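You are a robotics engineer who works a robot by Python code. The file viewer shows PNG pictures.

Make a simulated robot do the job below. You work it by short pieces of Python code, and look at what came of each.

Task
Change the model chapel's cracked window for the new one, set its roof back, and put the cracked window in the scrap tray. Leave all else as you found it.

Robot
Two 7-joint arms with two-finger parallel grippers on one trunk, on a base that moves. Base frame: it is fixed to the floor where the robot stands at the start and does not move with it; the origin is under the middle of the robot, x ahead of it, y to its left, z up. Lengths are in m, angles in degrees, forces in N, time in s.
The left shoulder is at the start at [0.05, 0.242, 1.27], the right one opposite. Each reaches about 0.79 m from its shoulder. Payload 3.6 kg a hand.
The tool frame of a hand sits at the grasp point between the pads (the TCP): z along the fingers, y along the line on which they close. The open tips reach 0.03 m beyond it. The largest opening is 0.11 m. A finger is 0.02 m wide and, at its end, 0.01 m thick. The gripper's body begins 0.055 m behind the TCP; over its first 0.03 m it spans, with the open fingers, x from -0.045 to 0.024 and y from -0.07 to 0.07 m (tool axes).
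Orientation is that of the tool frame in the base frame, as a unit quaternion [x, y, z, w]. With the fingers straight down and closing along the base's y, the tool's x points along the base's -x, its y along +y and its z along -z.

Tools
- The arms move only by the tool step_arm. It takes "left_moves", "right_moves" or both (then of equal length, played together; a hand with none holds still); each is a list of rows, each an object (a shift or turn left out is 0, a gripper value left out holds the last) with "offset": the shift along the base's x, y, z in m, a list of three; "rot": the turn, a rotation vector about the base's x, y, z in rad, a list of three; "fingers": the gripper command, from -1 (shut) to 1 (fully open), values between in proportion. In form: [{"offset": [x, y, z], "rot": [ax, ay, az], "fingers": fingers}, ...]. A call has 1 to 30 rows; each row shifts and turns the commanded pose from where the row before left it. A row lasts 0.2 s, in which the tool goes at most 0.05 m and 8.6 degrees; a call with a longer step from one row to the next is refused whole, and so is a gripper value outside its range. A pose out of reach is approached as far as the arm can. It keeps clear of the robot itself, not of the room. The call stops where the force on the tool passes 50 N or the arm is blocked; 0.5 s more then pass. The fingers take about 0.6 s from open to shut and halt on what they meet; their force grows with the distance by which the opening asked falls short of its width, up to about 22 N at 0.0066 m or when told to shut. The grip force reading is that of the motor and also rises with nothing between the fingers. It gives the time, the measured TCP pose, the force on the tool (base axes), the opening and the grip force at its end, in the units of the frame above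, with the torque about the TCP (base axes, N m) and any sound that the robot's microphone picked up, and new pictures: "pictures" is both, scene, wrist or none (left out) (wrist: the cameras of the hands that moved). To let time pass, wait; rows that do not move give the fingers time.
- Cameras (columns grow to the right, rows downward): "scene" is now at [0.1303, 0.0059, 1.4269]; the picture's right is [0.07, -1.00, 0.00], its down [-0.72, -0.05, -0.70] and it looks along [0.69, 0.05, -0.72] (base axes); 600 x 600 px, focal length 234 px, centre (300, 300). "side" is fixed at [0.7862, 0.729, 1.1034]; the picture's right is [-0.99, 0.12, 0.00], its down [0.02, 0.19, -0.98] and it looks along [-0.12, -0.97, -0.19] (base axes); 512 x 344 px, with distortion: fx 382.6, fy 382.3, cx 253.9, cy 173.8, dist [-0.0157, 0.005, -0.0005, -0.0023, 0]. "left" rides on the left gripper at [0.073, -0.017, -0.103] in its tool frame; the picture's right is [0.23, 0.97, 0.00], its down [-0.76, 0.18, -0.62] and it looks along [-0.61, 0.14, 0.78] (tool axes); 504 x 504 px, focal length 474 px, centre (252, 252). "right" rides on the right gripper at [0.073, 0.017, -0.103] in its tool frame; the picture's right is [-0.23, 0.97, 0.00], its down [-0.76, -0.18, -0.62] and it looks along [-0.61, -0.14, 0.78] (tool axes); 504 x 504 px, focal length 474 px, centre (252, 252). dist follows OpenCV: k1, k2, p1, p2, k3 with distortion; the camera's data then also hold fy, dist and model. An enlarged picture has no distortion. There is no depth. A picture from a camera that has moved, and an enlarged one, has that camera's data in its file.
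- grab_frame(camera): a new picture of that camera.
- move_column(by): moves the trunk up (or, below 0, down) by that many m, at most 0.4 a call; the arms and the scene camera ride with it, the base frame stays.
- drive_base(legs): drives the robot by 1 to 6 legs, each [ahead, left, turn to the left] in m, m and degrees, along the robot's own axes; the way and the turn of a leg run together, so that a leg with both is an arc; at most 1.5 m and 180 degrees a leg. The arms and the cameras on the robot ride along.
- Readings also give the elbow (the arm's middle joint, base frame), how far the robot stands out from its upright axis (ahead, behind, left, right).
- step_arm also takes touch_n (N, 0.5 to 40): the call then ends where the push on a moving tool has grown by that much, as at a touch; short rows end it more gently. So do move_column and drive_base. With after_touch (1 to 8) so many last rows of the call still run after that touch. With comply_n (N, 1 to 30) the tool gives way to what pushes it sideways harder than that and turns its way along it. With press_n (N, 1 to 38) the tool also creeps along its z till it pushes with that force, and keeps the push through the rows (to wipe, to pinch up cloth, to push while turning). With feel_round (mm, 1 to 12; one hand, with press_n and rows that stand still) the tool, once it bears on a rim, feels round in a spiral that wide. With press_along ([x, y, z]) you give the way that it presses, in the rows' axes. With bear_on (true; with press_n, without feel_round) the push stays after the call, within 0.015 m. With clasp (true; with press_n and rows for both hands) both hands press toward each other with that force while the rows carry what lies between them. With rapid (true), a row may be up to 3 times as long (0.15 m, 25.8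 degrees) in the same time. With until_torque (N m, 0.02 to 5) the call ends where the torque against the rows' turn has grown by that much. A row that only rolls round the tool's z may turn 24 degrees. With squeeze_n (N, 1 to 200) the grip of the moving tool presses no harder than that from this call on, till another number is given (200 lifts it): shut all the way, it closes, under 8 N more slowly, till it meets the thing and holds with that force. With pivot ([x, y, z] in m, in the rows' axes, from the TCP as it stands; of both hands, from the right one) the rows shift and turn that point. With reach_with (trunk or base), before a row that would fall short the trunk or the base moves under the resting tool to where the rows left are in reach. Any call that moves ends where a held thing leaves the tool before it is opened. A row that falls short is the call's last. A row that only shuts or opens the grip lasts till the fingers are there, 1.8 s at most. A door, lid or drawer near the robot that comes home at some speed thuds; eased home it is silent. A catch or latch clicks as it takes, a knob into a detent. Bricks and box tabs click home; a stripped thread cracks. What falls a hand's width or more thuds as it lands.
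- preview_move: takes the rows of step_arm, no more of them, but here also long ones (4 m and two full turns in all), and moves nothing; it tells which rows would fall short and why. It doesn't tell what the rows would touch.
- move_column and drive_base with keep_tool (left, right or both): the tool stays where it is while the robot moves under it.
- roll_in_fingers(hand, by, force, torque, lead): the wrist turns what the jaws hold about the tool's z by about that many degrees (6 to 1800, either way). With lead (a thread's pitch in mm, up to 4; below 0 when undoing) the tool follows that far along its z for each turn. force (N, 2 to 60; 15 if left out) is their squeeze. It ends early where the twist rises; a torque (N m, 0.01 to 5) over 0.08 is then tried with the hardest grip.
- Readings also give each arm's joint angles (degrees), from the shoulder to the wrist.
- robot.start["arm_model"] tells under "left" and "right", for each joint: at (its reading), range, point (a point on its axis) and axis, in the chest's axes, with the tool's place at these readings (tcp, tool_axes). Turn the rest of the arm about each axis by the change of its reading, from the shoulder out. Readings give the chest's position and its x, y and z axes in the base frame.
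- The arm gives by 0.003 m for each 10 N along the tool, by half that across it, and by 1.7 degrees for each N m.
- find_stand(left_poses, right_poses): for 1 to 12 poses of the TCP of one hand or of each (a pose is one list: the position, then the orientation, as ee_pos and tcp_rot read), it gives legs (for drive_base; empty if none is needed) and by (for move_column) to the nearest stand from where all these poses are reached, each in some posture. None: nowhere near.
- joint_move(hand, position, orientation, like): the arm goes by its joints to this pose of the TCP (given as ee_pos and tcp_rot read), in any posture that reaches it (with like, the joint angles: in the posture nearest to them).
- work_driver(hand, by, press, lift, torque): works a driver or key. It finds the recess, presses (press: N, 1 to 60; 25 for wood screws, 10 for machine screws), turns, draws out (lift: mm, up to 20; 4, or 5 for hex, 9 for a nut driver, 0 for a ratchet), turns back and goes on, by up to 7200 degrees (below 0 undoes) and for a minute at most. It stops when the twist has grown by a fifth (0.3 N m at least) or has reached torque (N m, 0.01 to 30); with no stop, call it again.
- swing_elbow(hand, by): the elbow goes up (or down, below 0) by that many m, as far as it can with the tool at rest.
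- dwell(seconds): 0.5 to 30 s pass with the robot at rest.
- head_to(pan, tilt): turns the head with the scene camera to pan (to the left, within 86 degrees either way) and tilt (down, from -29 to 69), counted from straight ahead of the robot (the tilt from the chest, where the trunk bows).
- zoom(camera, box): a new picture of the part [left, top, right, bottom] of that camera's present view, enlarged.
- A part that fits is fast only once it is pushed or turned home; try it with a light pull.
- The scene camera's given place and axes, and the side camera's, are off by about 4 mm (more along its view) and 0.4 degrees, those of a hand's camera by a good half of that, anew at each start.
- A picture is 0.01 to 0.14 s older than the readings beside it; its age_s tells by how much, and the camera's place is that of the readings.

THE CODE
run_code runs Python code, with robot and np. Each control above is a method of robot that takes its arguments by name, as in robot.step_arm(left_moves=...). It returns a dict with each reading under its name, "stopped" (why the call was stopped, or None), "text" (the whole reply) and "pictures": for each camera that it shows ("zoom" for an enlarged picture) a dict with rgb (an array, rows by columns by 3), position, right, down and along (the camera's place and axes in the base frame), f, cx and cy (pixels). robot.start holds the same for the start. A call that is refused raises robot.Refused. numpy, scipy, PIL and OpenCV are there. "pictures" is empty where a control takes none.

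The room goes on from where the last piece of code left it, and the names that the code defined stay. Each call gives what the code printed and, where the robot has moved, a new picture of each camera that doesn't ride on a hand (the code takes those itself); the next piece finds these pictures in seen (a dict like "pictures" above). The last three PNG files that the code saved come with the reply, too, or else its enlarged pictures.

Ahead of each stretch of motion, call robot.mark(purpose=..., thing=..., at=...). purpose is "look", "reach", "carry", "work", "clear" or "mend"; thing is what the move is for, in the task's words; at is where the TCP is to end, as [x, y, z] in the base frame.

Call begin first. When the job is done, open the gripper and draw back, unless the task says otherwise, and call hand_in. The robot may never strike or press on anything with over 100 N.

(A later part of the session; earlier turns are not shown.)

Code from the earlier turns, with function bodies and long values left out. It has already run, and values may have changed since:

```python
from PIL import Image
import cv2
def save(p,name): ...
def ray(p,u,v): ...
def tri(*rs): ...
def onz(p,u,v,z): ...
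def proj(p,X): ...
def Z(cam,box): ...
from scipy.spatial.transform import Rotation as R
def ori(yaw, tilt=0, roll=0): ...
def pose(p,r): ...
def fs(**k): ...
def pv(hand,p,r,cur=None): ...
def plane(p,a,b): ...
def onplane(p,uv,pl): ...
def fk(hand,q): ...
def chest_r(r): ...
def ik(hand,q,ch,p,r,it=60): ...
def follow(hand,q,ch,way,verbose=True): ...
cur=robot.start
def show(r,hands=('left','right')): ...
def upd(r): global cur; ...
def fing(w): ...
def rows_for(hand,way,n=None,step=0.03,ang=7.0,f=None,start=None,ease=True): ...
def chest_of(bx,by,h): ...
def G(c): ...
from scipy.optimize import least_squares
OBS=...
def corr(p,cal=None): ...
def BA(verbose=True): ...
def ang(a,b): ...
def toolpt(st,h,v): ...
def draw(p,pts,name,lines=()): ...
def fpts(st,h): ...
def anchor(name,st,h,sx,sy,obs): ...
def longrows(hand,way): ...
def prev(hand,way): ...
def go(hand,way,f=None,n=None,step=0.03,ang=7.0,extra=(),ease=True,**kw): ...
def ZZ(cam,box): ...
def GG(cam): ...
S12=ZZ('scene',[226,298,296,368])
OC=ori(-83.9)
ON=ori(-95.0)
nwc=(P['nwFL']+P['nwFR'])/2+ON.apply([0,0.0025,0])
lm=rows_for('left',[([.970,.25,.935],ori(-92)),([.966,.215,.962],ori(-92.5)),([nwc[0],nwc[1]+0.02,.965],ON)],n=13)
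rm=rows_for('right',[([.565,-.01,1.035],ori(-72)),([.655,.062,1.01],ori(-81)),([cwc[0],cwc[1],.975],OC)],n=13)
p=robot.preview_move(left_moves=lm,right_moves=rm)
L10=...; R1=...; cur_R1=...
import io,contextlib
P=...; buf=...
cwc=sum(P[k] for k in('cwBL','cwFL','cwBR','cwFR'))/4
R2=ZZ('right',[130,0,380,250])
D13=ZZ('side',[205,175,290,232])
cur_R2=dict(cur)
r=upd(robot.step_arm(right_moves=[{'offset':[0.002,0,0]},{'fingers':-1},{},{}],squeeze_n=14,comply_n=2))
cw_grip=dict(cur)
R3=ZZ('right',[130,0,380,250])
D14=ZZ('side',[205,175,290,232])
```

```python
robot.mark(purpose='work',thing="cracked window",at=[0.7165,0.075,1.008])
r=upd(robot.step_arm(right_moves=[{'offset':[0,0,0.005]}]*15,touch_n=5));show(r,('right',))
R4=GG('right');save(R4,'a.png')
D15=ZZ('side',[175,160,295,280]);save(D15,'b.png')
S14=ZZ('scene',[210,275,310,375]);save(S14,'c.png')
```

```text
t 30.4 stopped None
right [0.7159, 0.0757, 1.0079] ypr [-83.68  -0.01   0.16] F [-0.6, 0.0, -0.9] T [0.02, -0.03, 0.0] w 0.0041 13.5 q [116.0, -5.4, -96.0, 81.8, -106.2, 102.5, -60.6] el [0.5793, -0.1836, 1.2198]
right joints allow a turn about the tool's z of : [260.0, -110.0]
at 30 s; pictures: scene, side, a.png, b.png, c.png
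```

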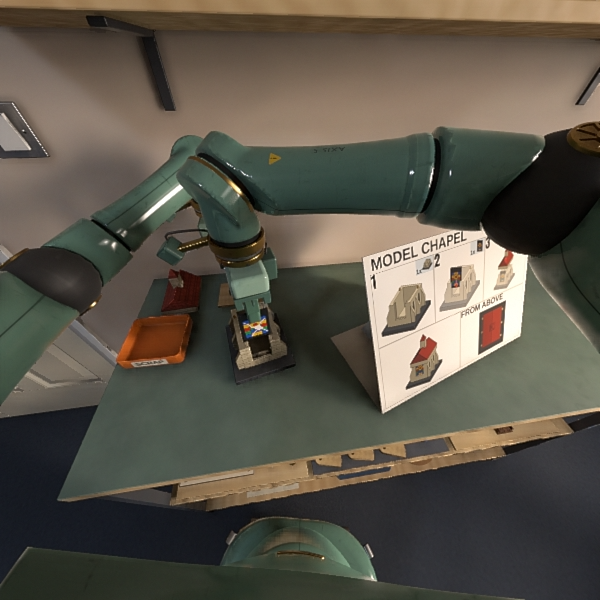

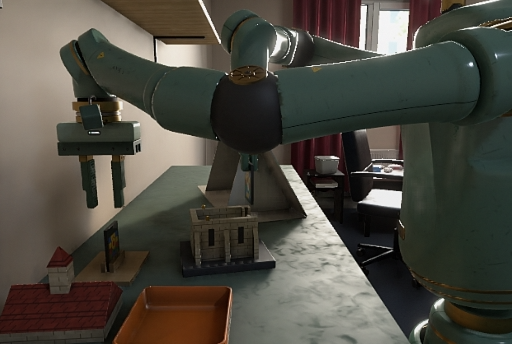

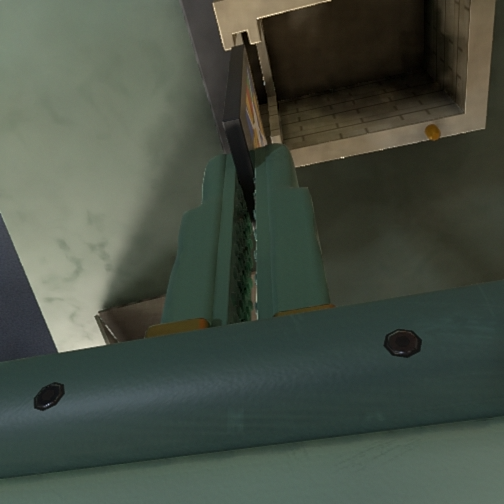

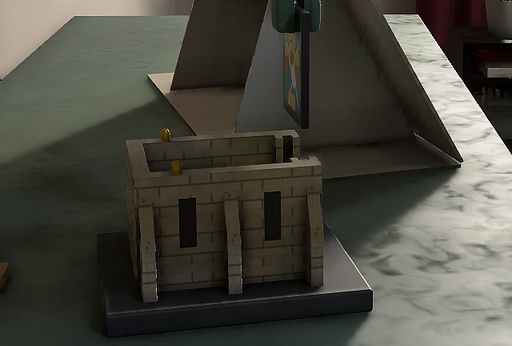

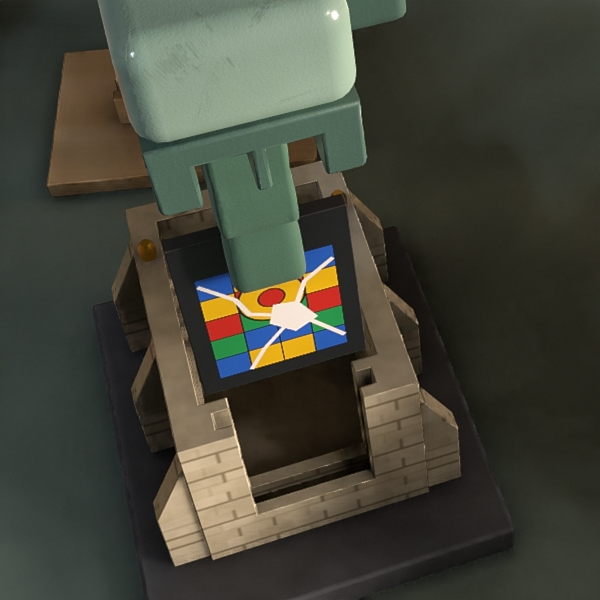

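```python
cw_up=dict(cur)
BS=[228,305,292,369];BD=[222,160,286,222]
S15=ZZ('scene',BS);D16=ZZ('side',BD)
for s in (cur_R1,cur_R2,cw_grip,cur):print(s['left_ee_pos'],s['left_tcp_rot'])
lp=np.mean([s['left_ee_pos'] for s in (cur_R1,cur_R2,cw_grip,cur)],0);lr=R.from_quat(cur['left_tcp_rot'])
print(lp,L10['position']-lr.apply([.073,-.017,-.103]))
nwc=(P['nwFL']+P['nwFR'])/2+ON.apply([0,0.0024,0]);print(nwc)
NG=np.array([nwc[0],nwc[1],.9133])
lm=rows_for('left',[([nwc[0],nwc[1],.94],ON),(NG,ON)],n=10,start=(lp,lr),f=fing(0.016))
rm=rows_for('right',[([.655,.062,1.025],ori(-81)),([.565,-.01,1.035],ori(-72)),([.54,-.11,1.04],ori(-68))],n=10)
p=robot.preview_move(left_moves=lm,right_moves=rm);print(p['text'])
if 'every row' in p['text']:
    robot.mark(purpose='reach',thing="new window",at=[float(x) for x in NG])
    r=upd(robot.step_arm(left_moves=lm,right_moves=rm));show(r)
    cur_L11=dict(cur)
    L11=ZZ('left',[130,0,380,250]);draw(L11,[P[k] for k in('nwBL','nwFL','nwFR')]+fpts(cur,'left'),'a.png')
    D17=ZZ('side',[65,200,165,280]);draw(D17,fpts(cur,'left'),'b.png')
    S16=ZZ('scene',[208,245,268,305]);draw(S16,fpts(cur,'left'),'c.png')
```

```text
[0.9475, 0.1252, 0.9648] [0.736, 0.677, -0.001, 0.0]
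[0.9475, 0.1256, 0.9645] [0.736, 0.677, -0.001, 0.0]
[0.9476, 0.1256, 0.9644] [0.736, 0.677, -0.001, 0.0]
[0.9476, 0.1257, 0.9645] [0.736, 0.677, -0.001, 0.0]
[0.9476 0.1255 0.9646] [0.9471 0.1251 0.9645]
[0.9482 0.1071 0.8972]
every row is in reach
t 32.8 stopped None
left [0.9491, 0.1079, 0.9137] ypr [-94.94  -0.08   0.08] F [1.2, -0.4, -0.7] T [0.0, 0.05, 0.04] w 0.016 0.1 q [83.7, 18.0, -56.8, 53.5, 104.3, -125.8, -4.9] el [0.7354, 0.2941, 1.0658]
right [0.5405, -0.1114, 1.0415] ypr [-67.82  -0.22  -0.13] F [0.7, -0.3, 0.7] T [0.05, 0.02, 0.01] w 0.0041 13.6 q [122.1, 39.7, -90.2, 135.9, -102.9, 106.6, -68.4] el [0.4511, -0.381, 1.232]
left joints allow a turn about the tool's z of : [170.0, -180.0]
right joints allow a turn about the tool's z of : [270.0, -100.0]
at 33 s; pictures: scene, side, a.png, b.png, c.png
```

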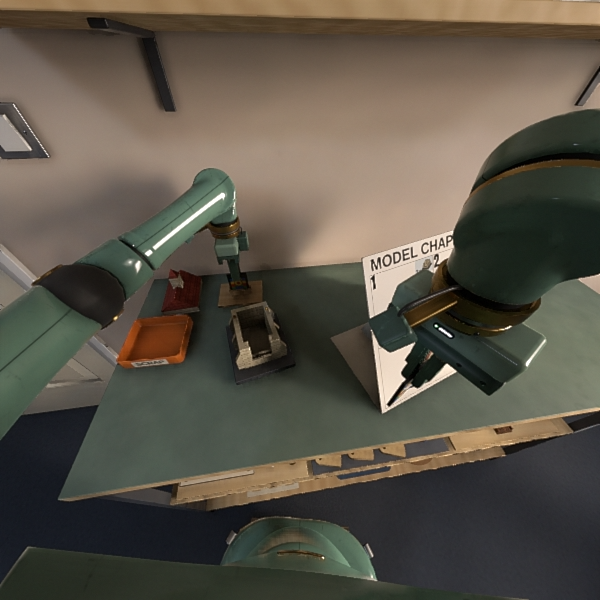

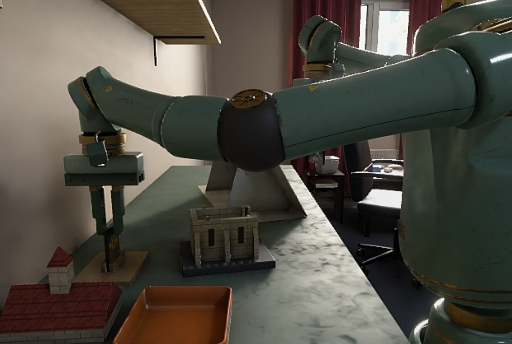

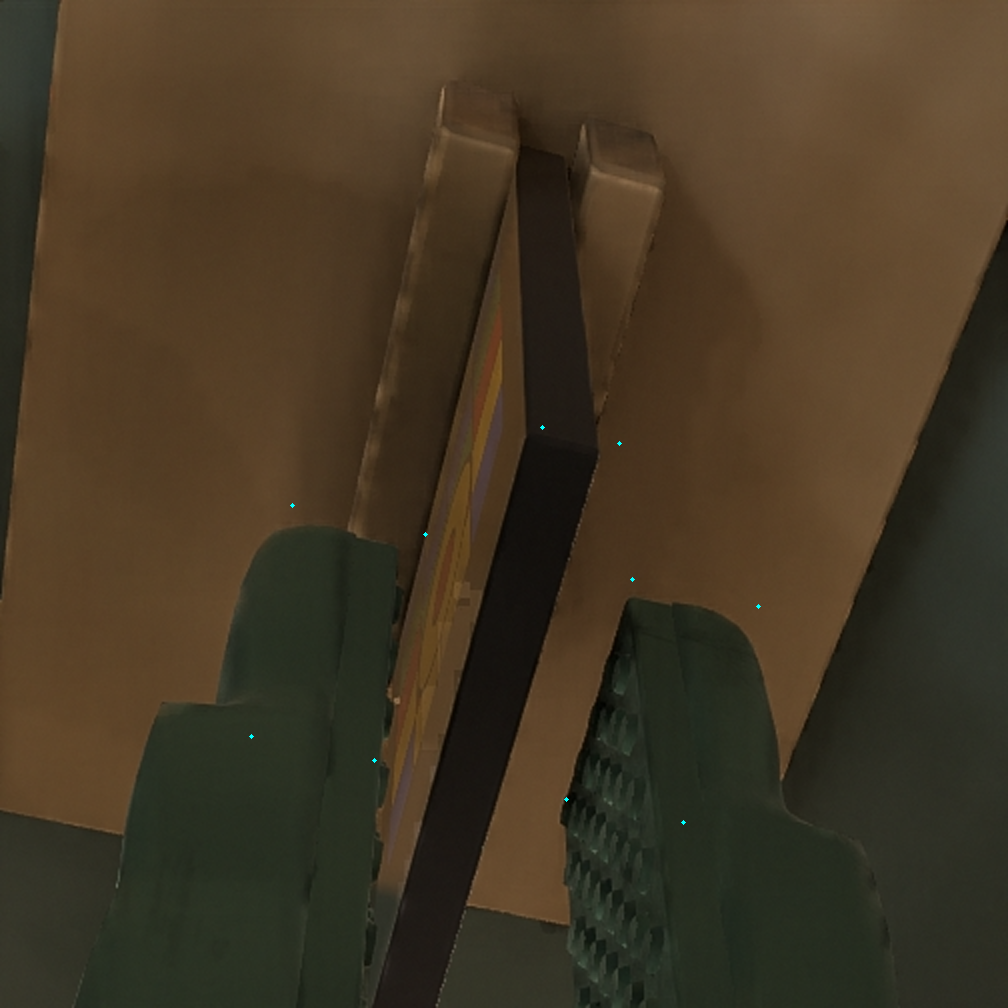

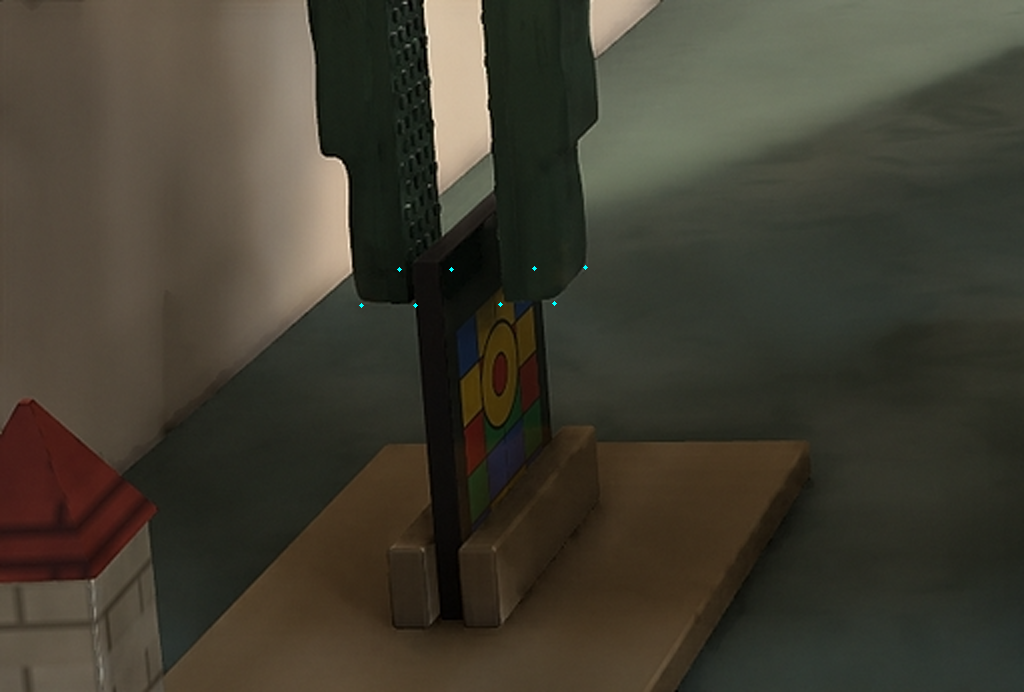

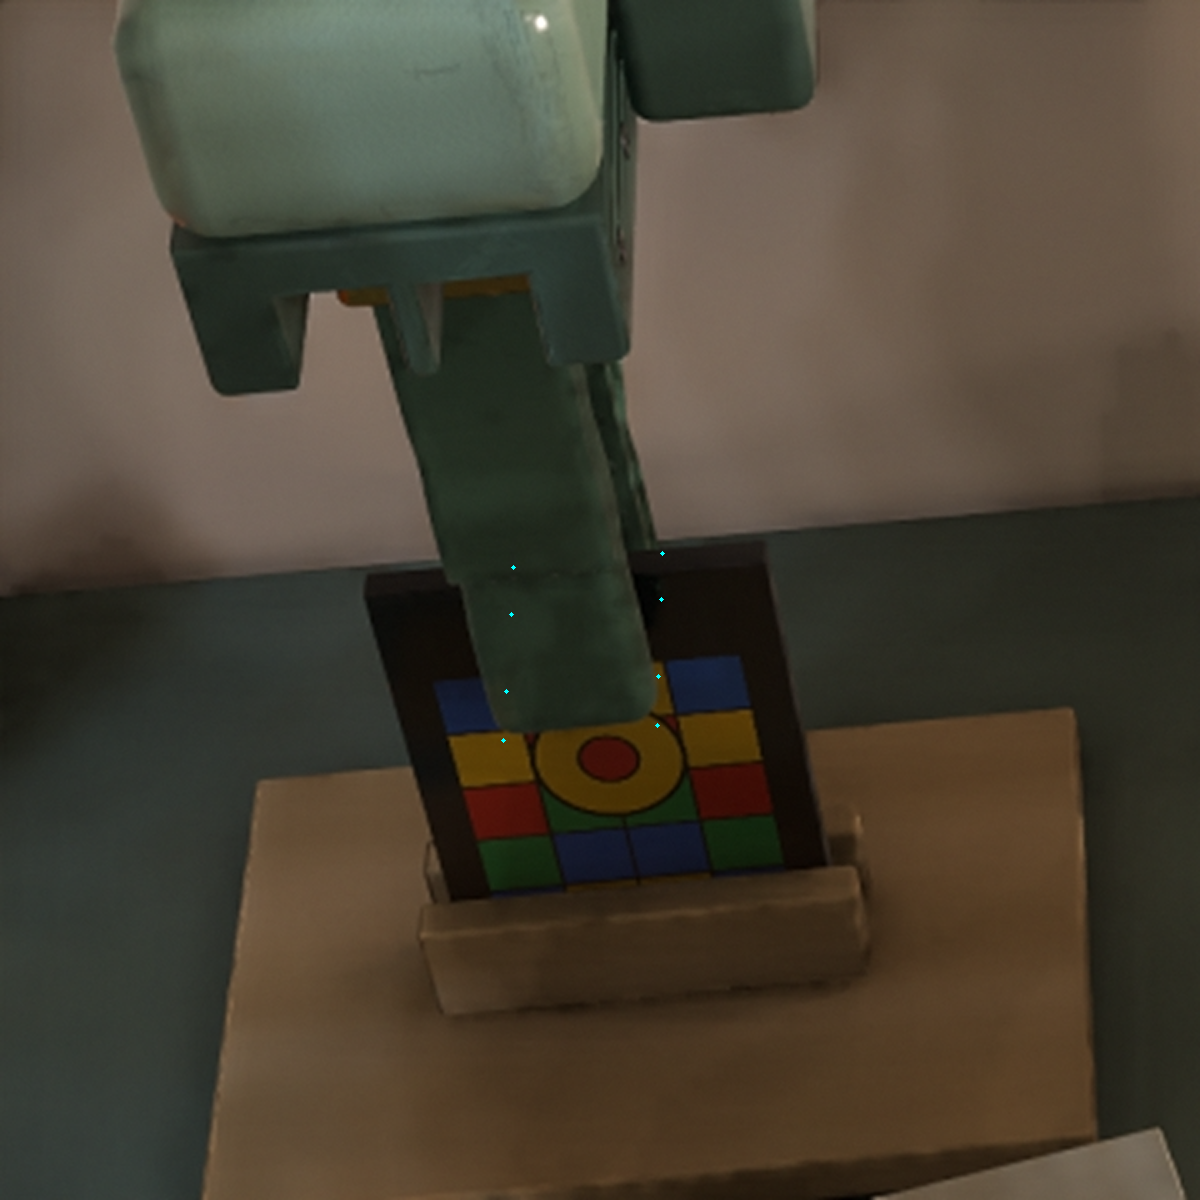

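```python
r=upd(robot.step_arm(left_moves=[{'fingers':-1}],squeeze_n=18));show(r,('left',))
if 0.003<r['left_grip_width']<0.007:
    SL=np.array([0.7164,0.0750,0.999])
    robot.mark(purpose='carry',thing="new window",at=[0.7164,0.075,0.9333])
    lm=rows_for('left',[(NG+[0,0,.03],ON),([.925,.104,.995],ori(-93)),([.865,.095,1.02],ori(-90)),([.745,.079,1.02],OC),([.722,.0757,1.011],OC),(SL,OC)],start=(NG,ON),step=0.025)
    r=upd(robot.step_arm(left_moves=lm));show(r,('left',))
    S17=ZZ('scene',BS);D18=ZZ('side',BD);L12=ZZ('left',[190,0,350,160])
    Image.fromarray(np.hstack([S15['rgb'],S17['rgb']])).save('a.png')
    Image.fromarray(np.hstack([D16['rgb'],D18['rgb']])).save('b.png')
    save(L12,'c.png')
```

```text
t 33.8 stopped None
left [0.9491, 0.1068, 0.9136] ypr [-95.11  -0.08  -0.08] F [0.1, 0.2, 0.5] T [0.0, 0.02, -0.01] w 0.004 22.1 q [83.8, 17.7, -56.9, 53.0, 104.3, -125.9, -5.0] el [0.7297, 0.293, 1.0648]
left_mean force : [-0.14, 0.11, 0.26]
right_mean force : [0.12, -0.13, -0.15]
left joints allow a turn about the tool's z of : [170.0, -180.0]
t 37.0 stopped None
left [0.7159, 0.0765, 1.001] ypr [-84.    -0.09   0.24] F [-0.5, 0.0, 0.1] T [-0.01, -0.02, -0.02] w 0.004 21.9 q [98.0, 30.7, -76.6, 113.5, 137.6, -127.7, 62.3] el [0.739, 0.3596, 1.1291]
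left joints allow a turn about the tool's z of : [260.0, -170.0]
at 37 s; pictures: scene, side, a.png, b.png, c.png
```

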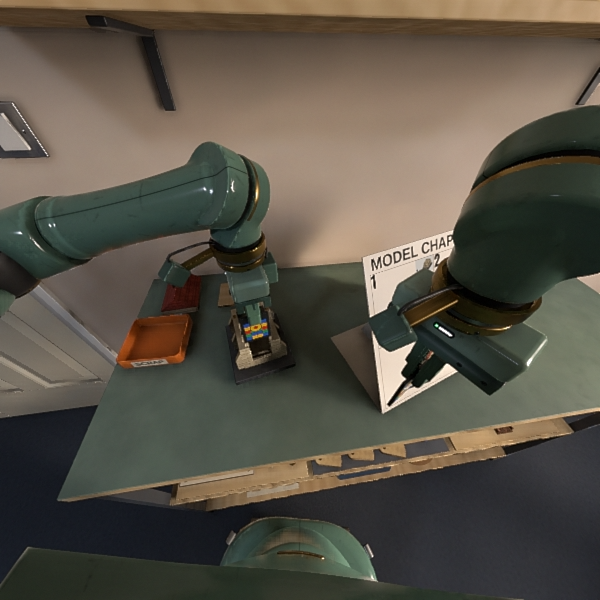

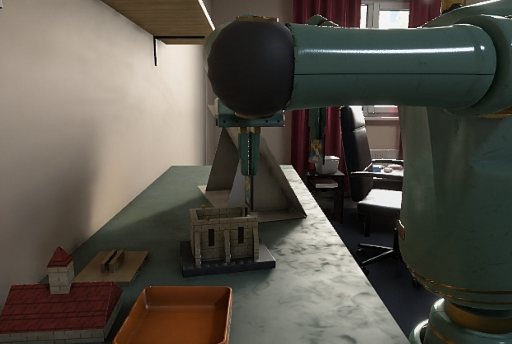

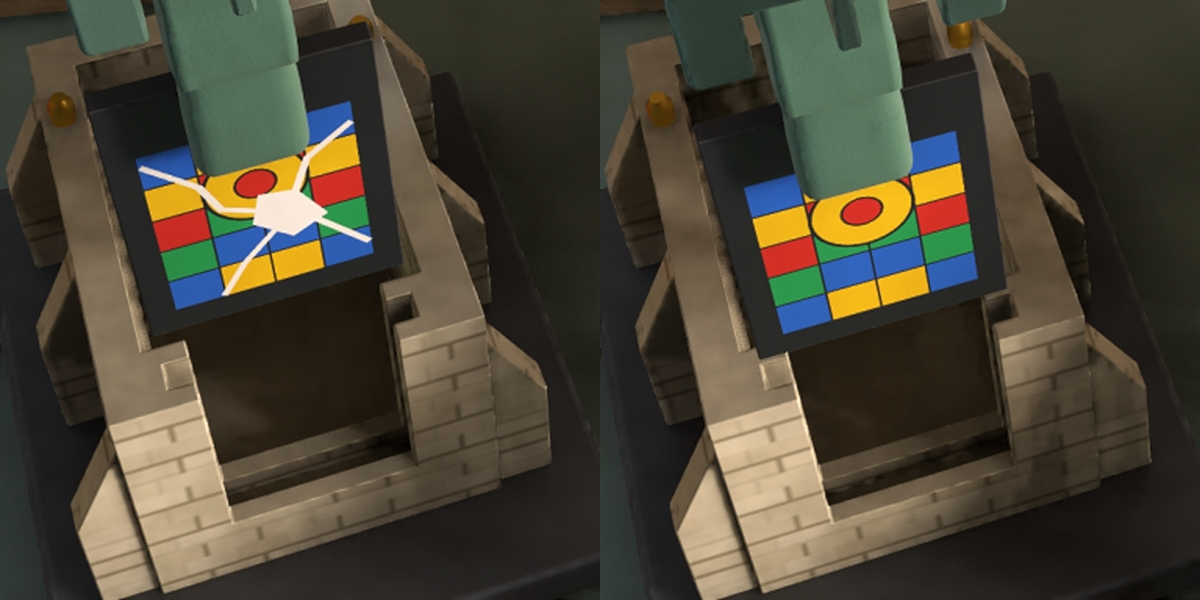

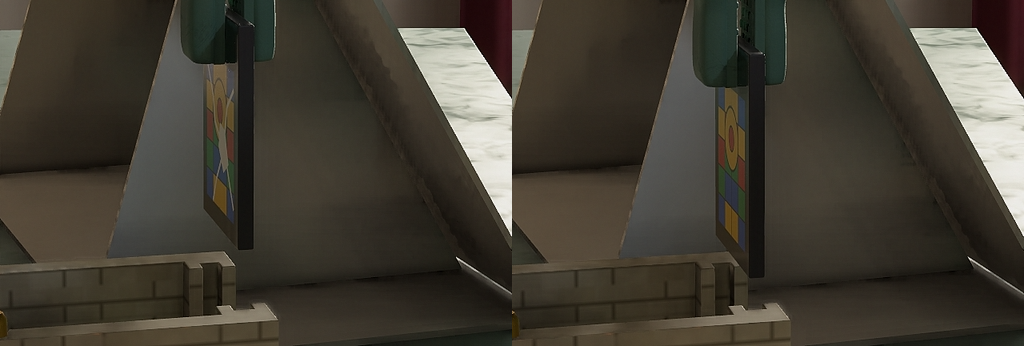

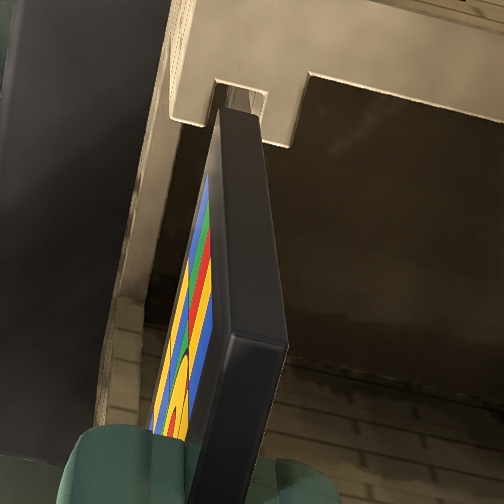

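```python
def crop(p,box,k):
    im=p['rgb'][box[1]:box[3],box[0]:box[2]].astype(float);im=255*(im/255)**0.6
    return cv2.resize(im.astype(np.uint8),None,fx=k,fy=k,interpolation=cv2.INTER_CUBIC)
Rc=R.from_euler('z',6.1,degrees=True);c0=np.array([0.7165,0.075,0.9034])
def loc(X):return np.round(Rc.inv().apply(X-c0)*1e3,2)
l,s,d=corr(L12),corr(S17),corr(D18)
print('slot L (hand)',loc(onz(l,216,79,.9034)),loc(onz(l,268,91,.9034)))
a=tri(ray(l,220,107),ray(d,252,276));b=tri(ray(l,259,116),ray(d,237,277));print('win L',loc(a[0]),loc(b[0]),a[1],b[1])
a=tri(ray(l,231,334),ray(d,253,54));b=tri(ray(l,288,346),ray(d,238,55));print('win L top',loc(a[0]),loc(b[0]),a[1],b[1])
print('slot scene L',loc(onz(s,160,366,.9034)),loc(onz(s,165,392,.9034)),'R',loc(onz(s,411,292,.9034)),loc(onz(s,419,316,.9034)))
print('win scene',loc(onz(s,159,360,.9124)),loc(onz(s,406,287,.9124)))
Image.fromarray(crop(S17,(140,260,440,410),4)).save('a.png')
Image.fromarray(crop(D18,(170,210,290,330),8)).save('b.png')
Image.fromarray(crop(L12,(180,50,300,170),8)).save('c.png')
```

```text
slot L (hand) [-3.25 26.37  0.  ] [ 3.37 26.48  0.  ]
win L [-2.87 25.71 10.12] [ 1.9  25.78 10.14] [1.4590332219867502e-05, 1.4590332219973842e-05] [3.3609047943561127e-06, 3.360904794250457e-06]
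win L top [-3.55 25.33 80.1 ] [ 1.22 25.38 80.02] [0.00018820711048480213, 0.00018820711048483934] [0.0001082291446818906, 0.00010822914468170392]
slot scene L [ 2.72 26.96  0.  ] [-3.93 27.18  0.  ] R [  3.12 -27.3    0.  ] [ -3.45 -27.28   0.  ]
win scene [-2.16 26.61  9.  ] [ -1.69 -25.66   9.  ]
at 37 s; pictures: a.png, b.png, c.png
```

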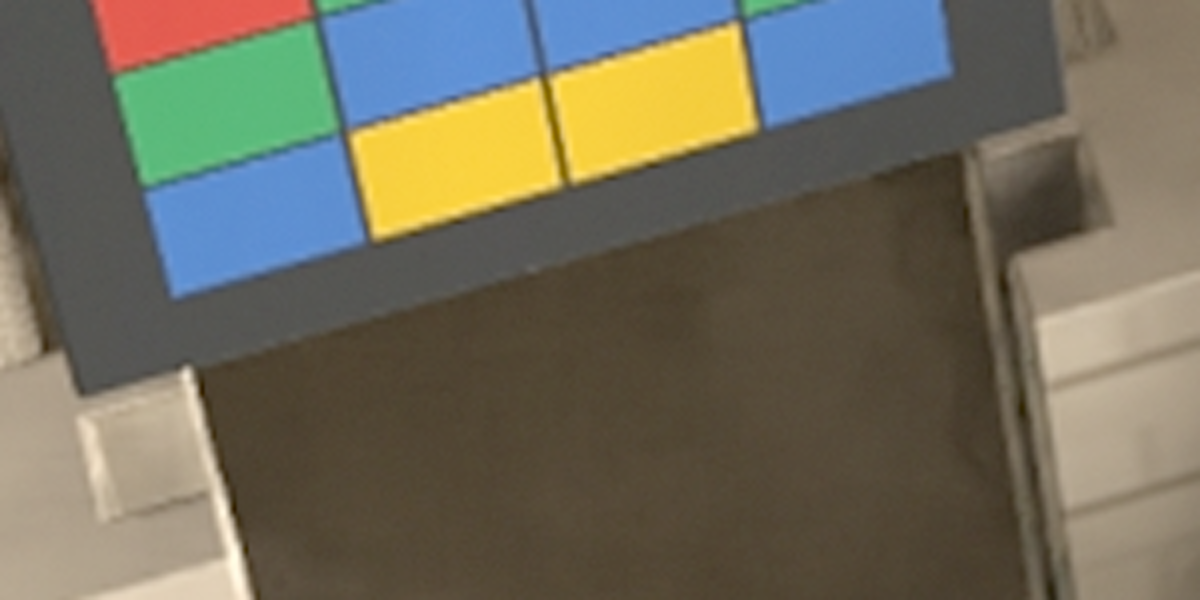

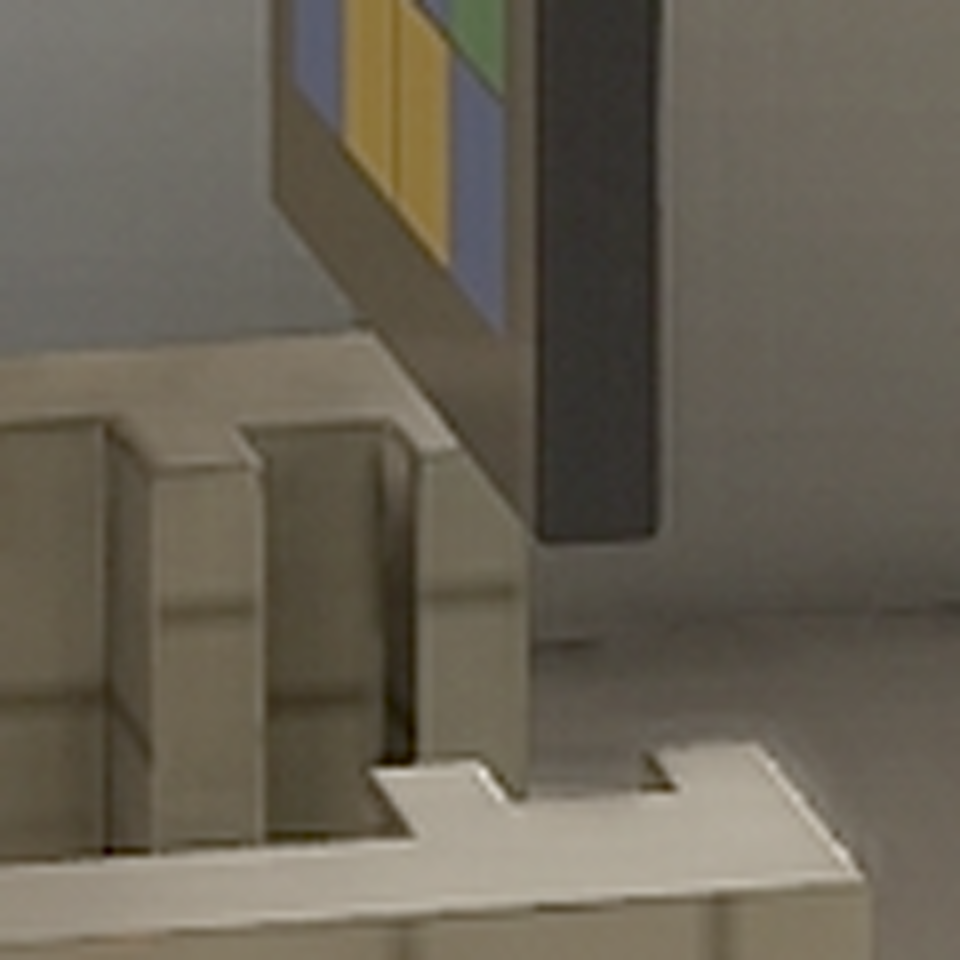

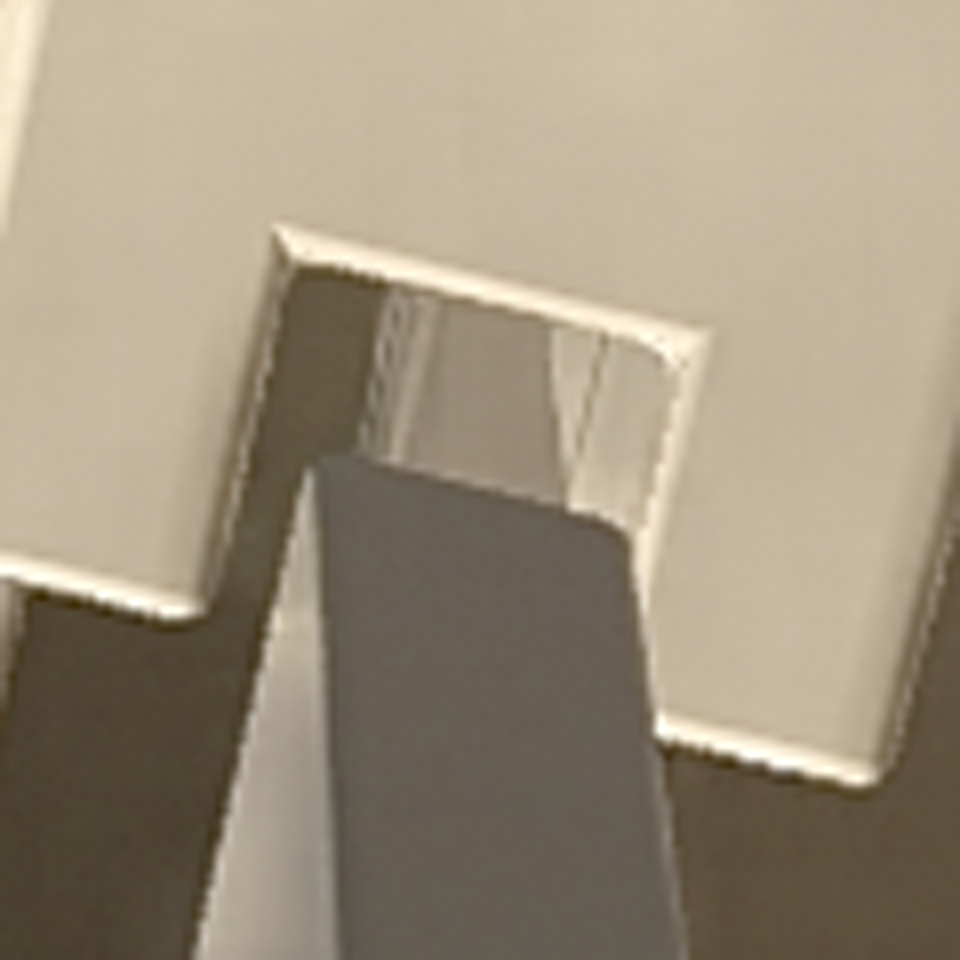

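```python
def W(v):return c0+Rc.apply(np.array(v)*1e-3)
def fitwin(views):
    items=[]
    for p,slot,win in views:
        off=[np.array(uv)-proj(p,W(X)) for X,uv in slot];print(np.round(off,1).tolist());o=np.mean(off,0)
        items+=[(p,X,np.array(uv)-o) for X,uv in win]
    def res(x):
        Rw=R.from_euler('zx',x[3:5],degrees=True)
        return np.concatenate([(proj(p,W(Rw.apply(X)+x[:3]))-uv)*np.linalg.norm(c0-p['position'])/p['f']*1e3 for p,X,uv in items]+[x[3:5]*0.1])
    s_=least_squares(res,[0,0,9,0,0]);print('x,y,z,yaw,roll',np.round(s_.x,2),'res',np.round(s_.fun,2));return s_.x
x=fitwin([(l,[((-3,26.5,-.3),(216.9,83.1)),((3,26.5,-.3),(264.4,96))],[((-2.5,26,0),(219,106.2)),((2.5,26,0),(259,116.2))]),
(d,[((3,26.5,0),(235.5,310)),((-3,26.5,0),(254.4,308.8)),((3,-26.5,0),(200.3,263.8)),((-3,-26.5,0),(218.1,262.9))],[((2.5,26,0),(237.1,278.1)),((-2.5,26,0),(252.5,277.6)),((2.5,-26,0),(204,235.4))]),
(s,[((3.4,26.9,0),(160,364.5)),((-3.4,26.9,0),(165.3,390.3)),((3.4,-26.9,0),(410.5,292)),((-3.4,-26.9,0),(418.3,316.5))],[((-2.5,26,0),(160,359.3)),((-2.5,-26,0),(406,287.5))])])
```

```text
[[-1.3, 5.3], [-0.7, 6.5]]
[[1.4, 0.7], [1.4, 0.8], [0.2, 1.1], [0.5, 1.3]]
[[0.3, 1.2], [-0.6, 0.7], [1.7, 0.5], [1.1, 0.2]]
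x,y,z,yaw,roll [-0.28  0.48 10.19  0.22  0.11] res [ 0.19  0.03  0.32  0.03  0.19  0.08  0.3  -0.11 -0.2  -0.13  0.01  0.12
  0.19  0.18  0.02  0.01]
at 37 s; pictures: none, as the robot has not moved
```

```python
dxy=Rc.apply([0.0003,-0.00045,0])
rows=[{'offset':[float(dxy[0]),float(dxy[1]),-0.004],'rot':[0,0,float(np.radians(-0.2))]},{'offset':[0,0,-0.003]}]+[{'offset':[0,0,-0.0015]}]*4+[{'offset':[0.00003,0,-0.0047]}]*10+[{'offset':[0,0,-0.0015]}]*6
r=upd(robot.step_arm(left_moves=rows,touch_n=3));show(r,('left',))
S18=ZZ('scene',BS);D19=ZZ('side',BD);L13=ZZ('left',[190,0,350,160])
save(S18,'a.png');save(D19,'b.png');save(L13,'c.png')
```

```text
t 38.8 stopped stopped in row 7 (left hand): the force on the tool changed by as much as was asked; the commanded pose now lies on the row's line, as far along as the tool got
left [0.7166, 0.0741, 0.9881] ypr [-84.49   0.06   0.41] F [0.1, 0.6, -0.1] T [0.02, -0.01, 0.01] w 0.004 22.4 q [96.1, 30.6, -76.7, 113.6, 135.3, -127.1, 61.2] el [0.7382, 0.3574, 1.1192]
left joints allow a turn about the tool's z of : [260.0, -170.0]
stopped in row 7 (left hand) : the force on the tool changed by as much as was asked; the commanded pose now lies on the row's line, as far along as the tool got
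at 39 s; pictures: scene, side, a.png, b.png, c.png
```

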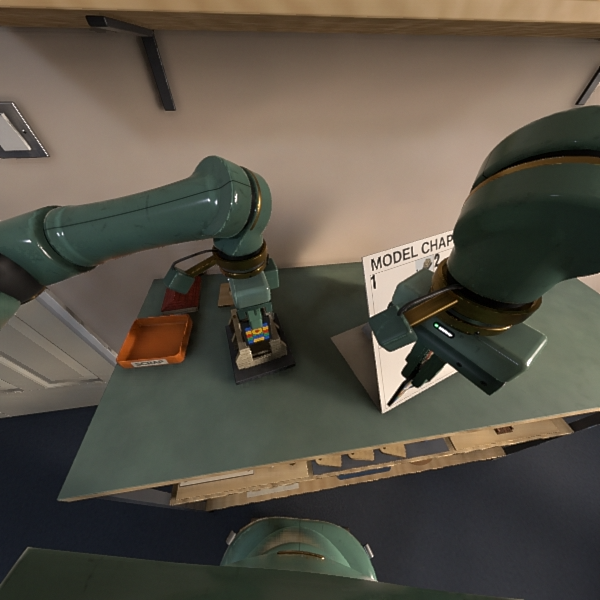

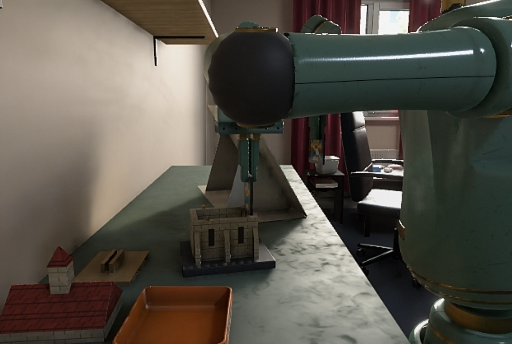

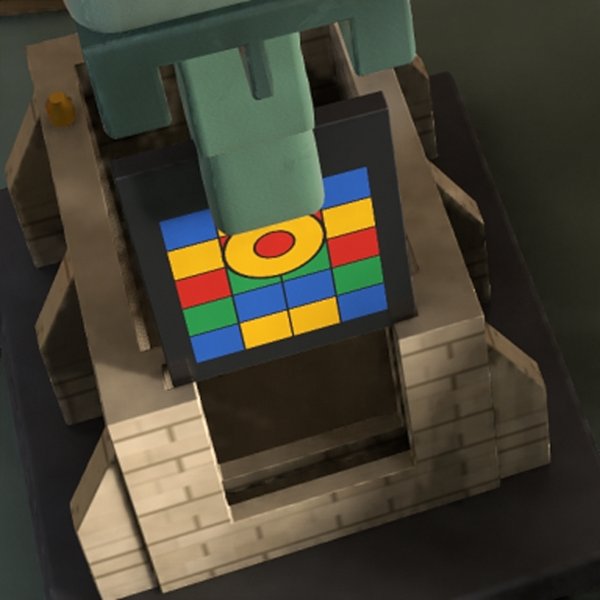

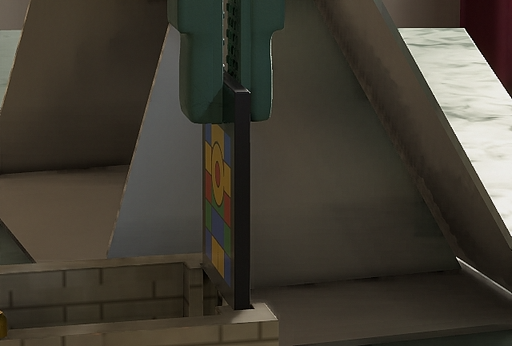

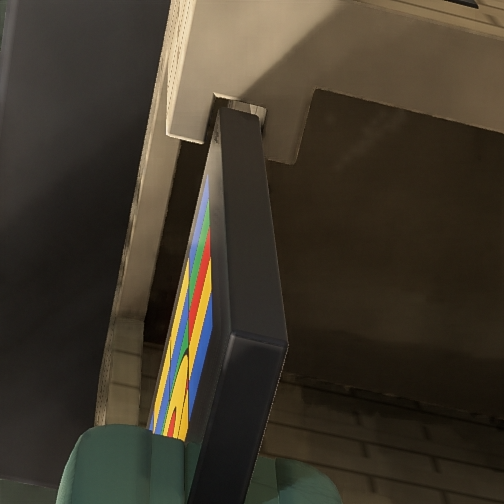

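```python
Image.fromarray(crop(S18,(140,260,440,410),4)).save('a.png')
Image.fromarray(crop(D19,(170,210,290,330),8)).save('b.png')
Image.fromarray(crop(L13,(180,50,300,170),8)).save('c.png')
```

```text
at 39 s; pictures: a.png, b.png, c.png
```

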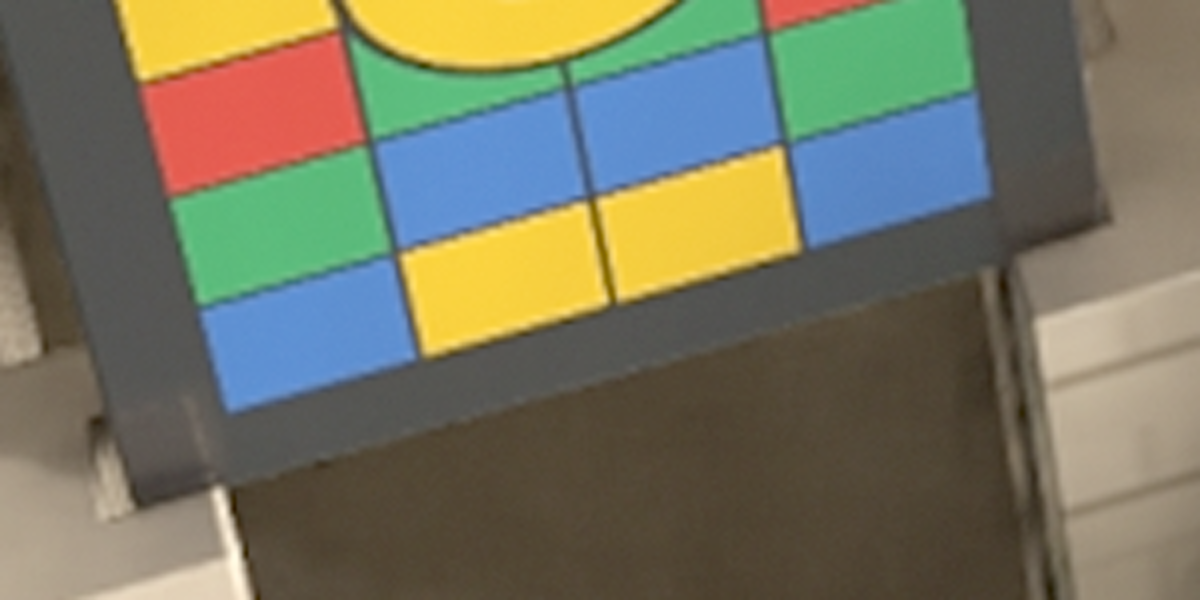

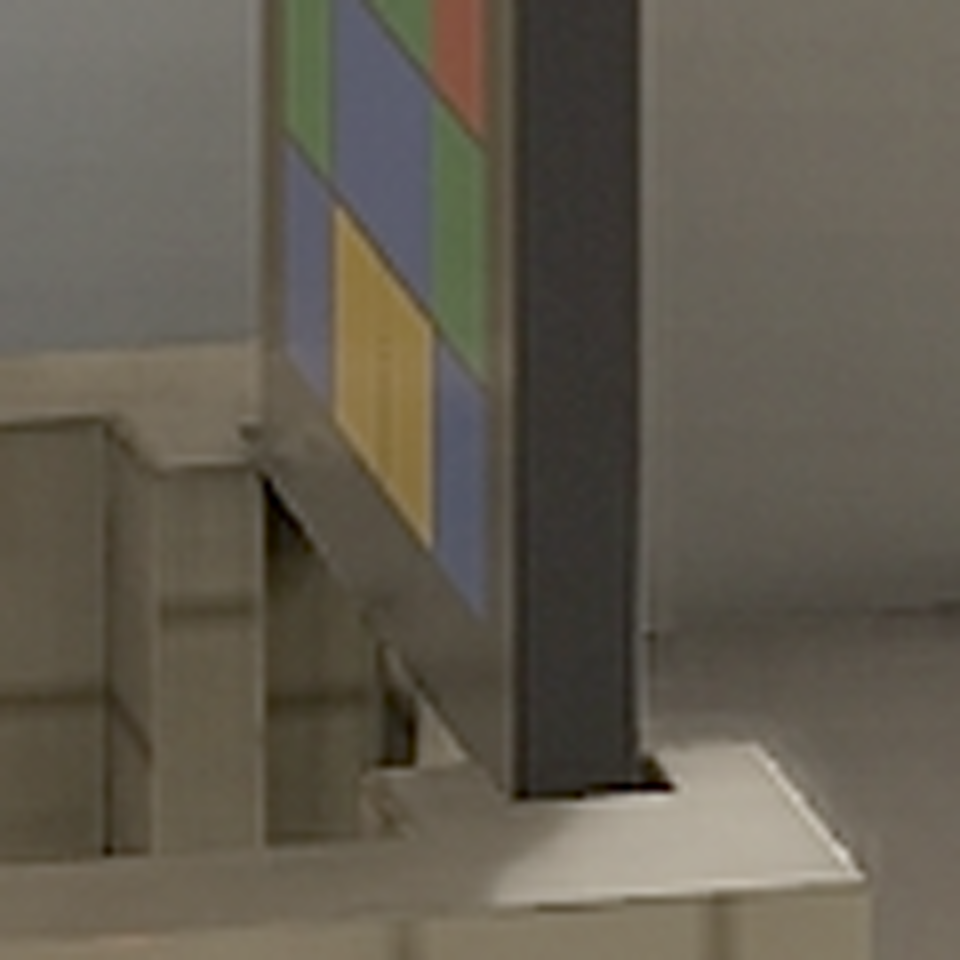

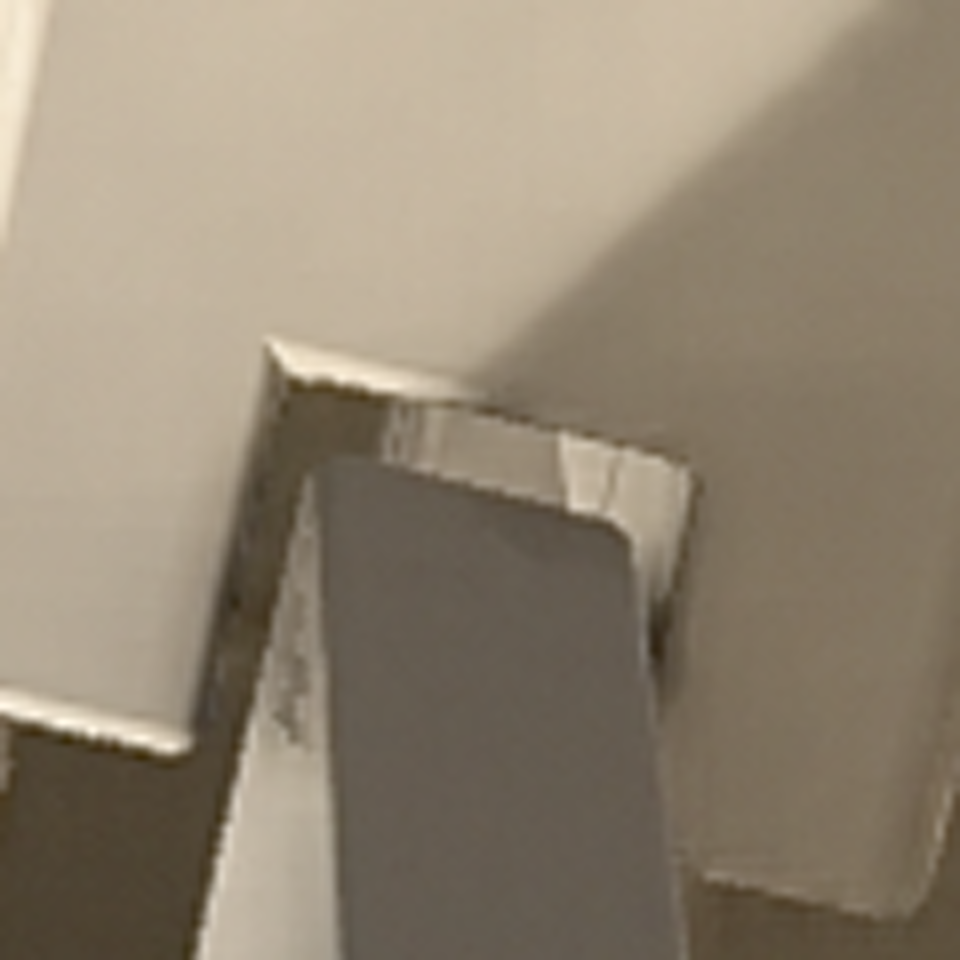

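```python
dxy=Rc.apply([0.0001,0.0006,0])
rows=[{'offset':[float(dxy[0]),float(dxy[1]),0]}]+[{'offset':[0,0,-0.001]}]*3+[{'offset':[0.00002,0,-0.0048]}]*10+[{'offset':[0,0,-0.0015]}]*6
r=upd(robot.step_arm(left_moves=rows,touch_n=3.5));show(r,('left',))
S18=ZZ('scene',BS);D19=ZZ('side',[205,175,290,232]);L13=ZZ('left',[170,0,390,220])
save(S18,'a.png');save(D19,'b.png');save(L13,'c.png')
```

```text
t 43.2 stopped stopped in row 19 (left hand): the force on the tool changed by as much as was asked; the commanded pose now lies on the row's line, as far along as the tool got
left [0.7166, 0.0747, 0.9355] ypr [-84.49  -0.1    0.4 ] F [-0.5, 0.1, 2.2] T [0.0, -0.01, -0.01] w 0.004 21.9 q [87.9, 30.9, -77.4, 114.0, 124.9, -124.0, 57.9] el [0.7322, 0.3583, 1.0806]
left joints allow a turn about the tool's z of : [250.0, -160.0]
stopped in row 19 (left hand) : the force on the tool changed by as much as was asked; the commanded pose now lies on the row's line, as far along as the tool got
at 43 s; pictures: scene, side, a.png, b.png, c.png
```

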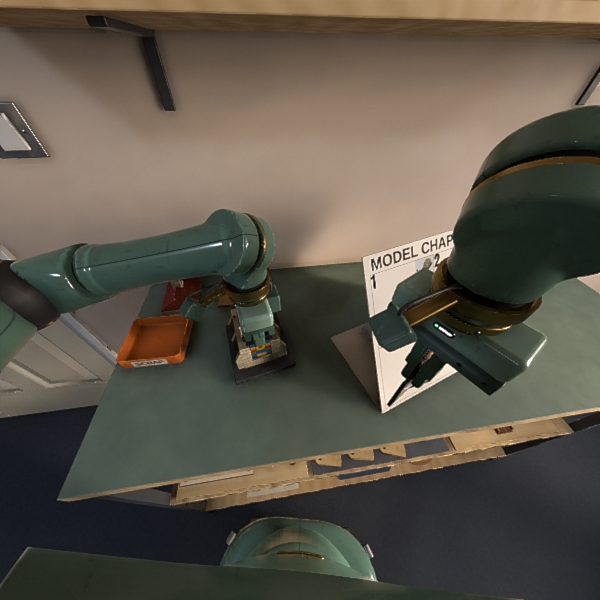

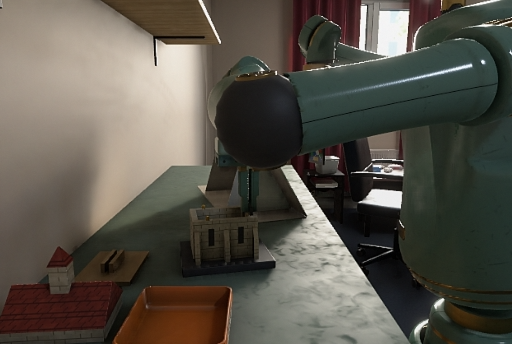

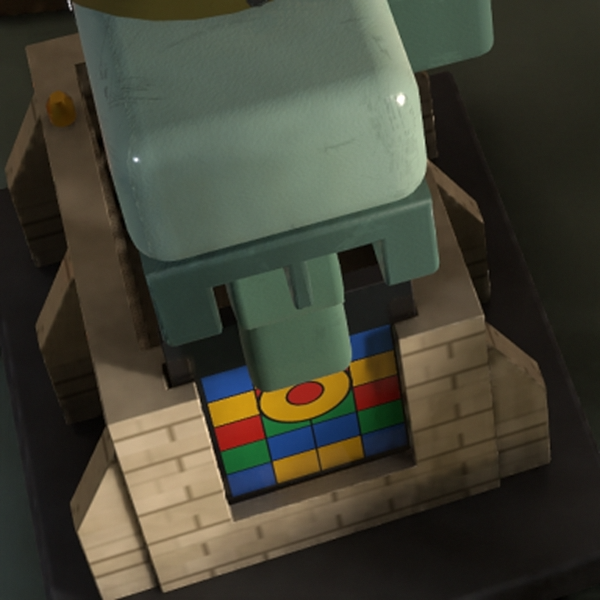

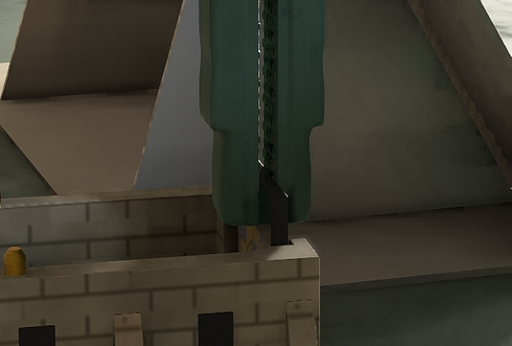

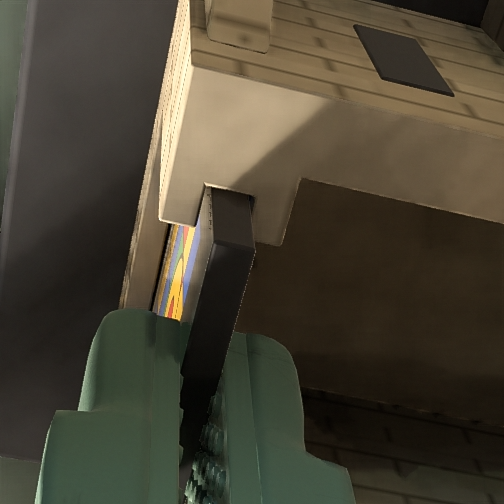

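```python
Image.fromarray(np.hstack([crop(D14,(220,150,330,280),5),crop(D19,(220,150,330,280),5)])).save('a.png')
S19=ZZ('scene',[226,298,296,368])
Image.fromarray(np.vstack([crop(S12,(150,400,450,560),4),crop(S19,(150,400,450,560),4)])).save('b.png')
Image.fromarray(crop(S15,(180,390,460,550),4)).save('c.png')
```

```text
at 43 s; pictures: a.png, b.png, c.png
```

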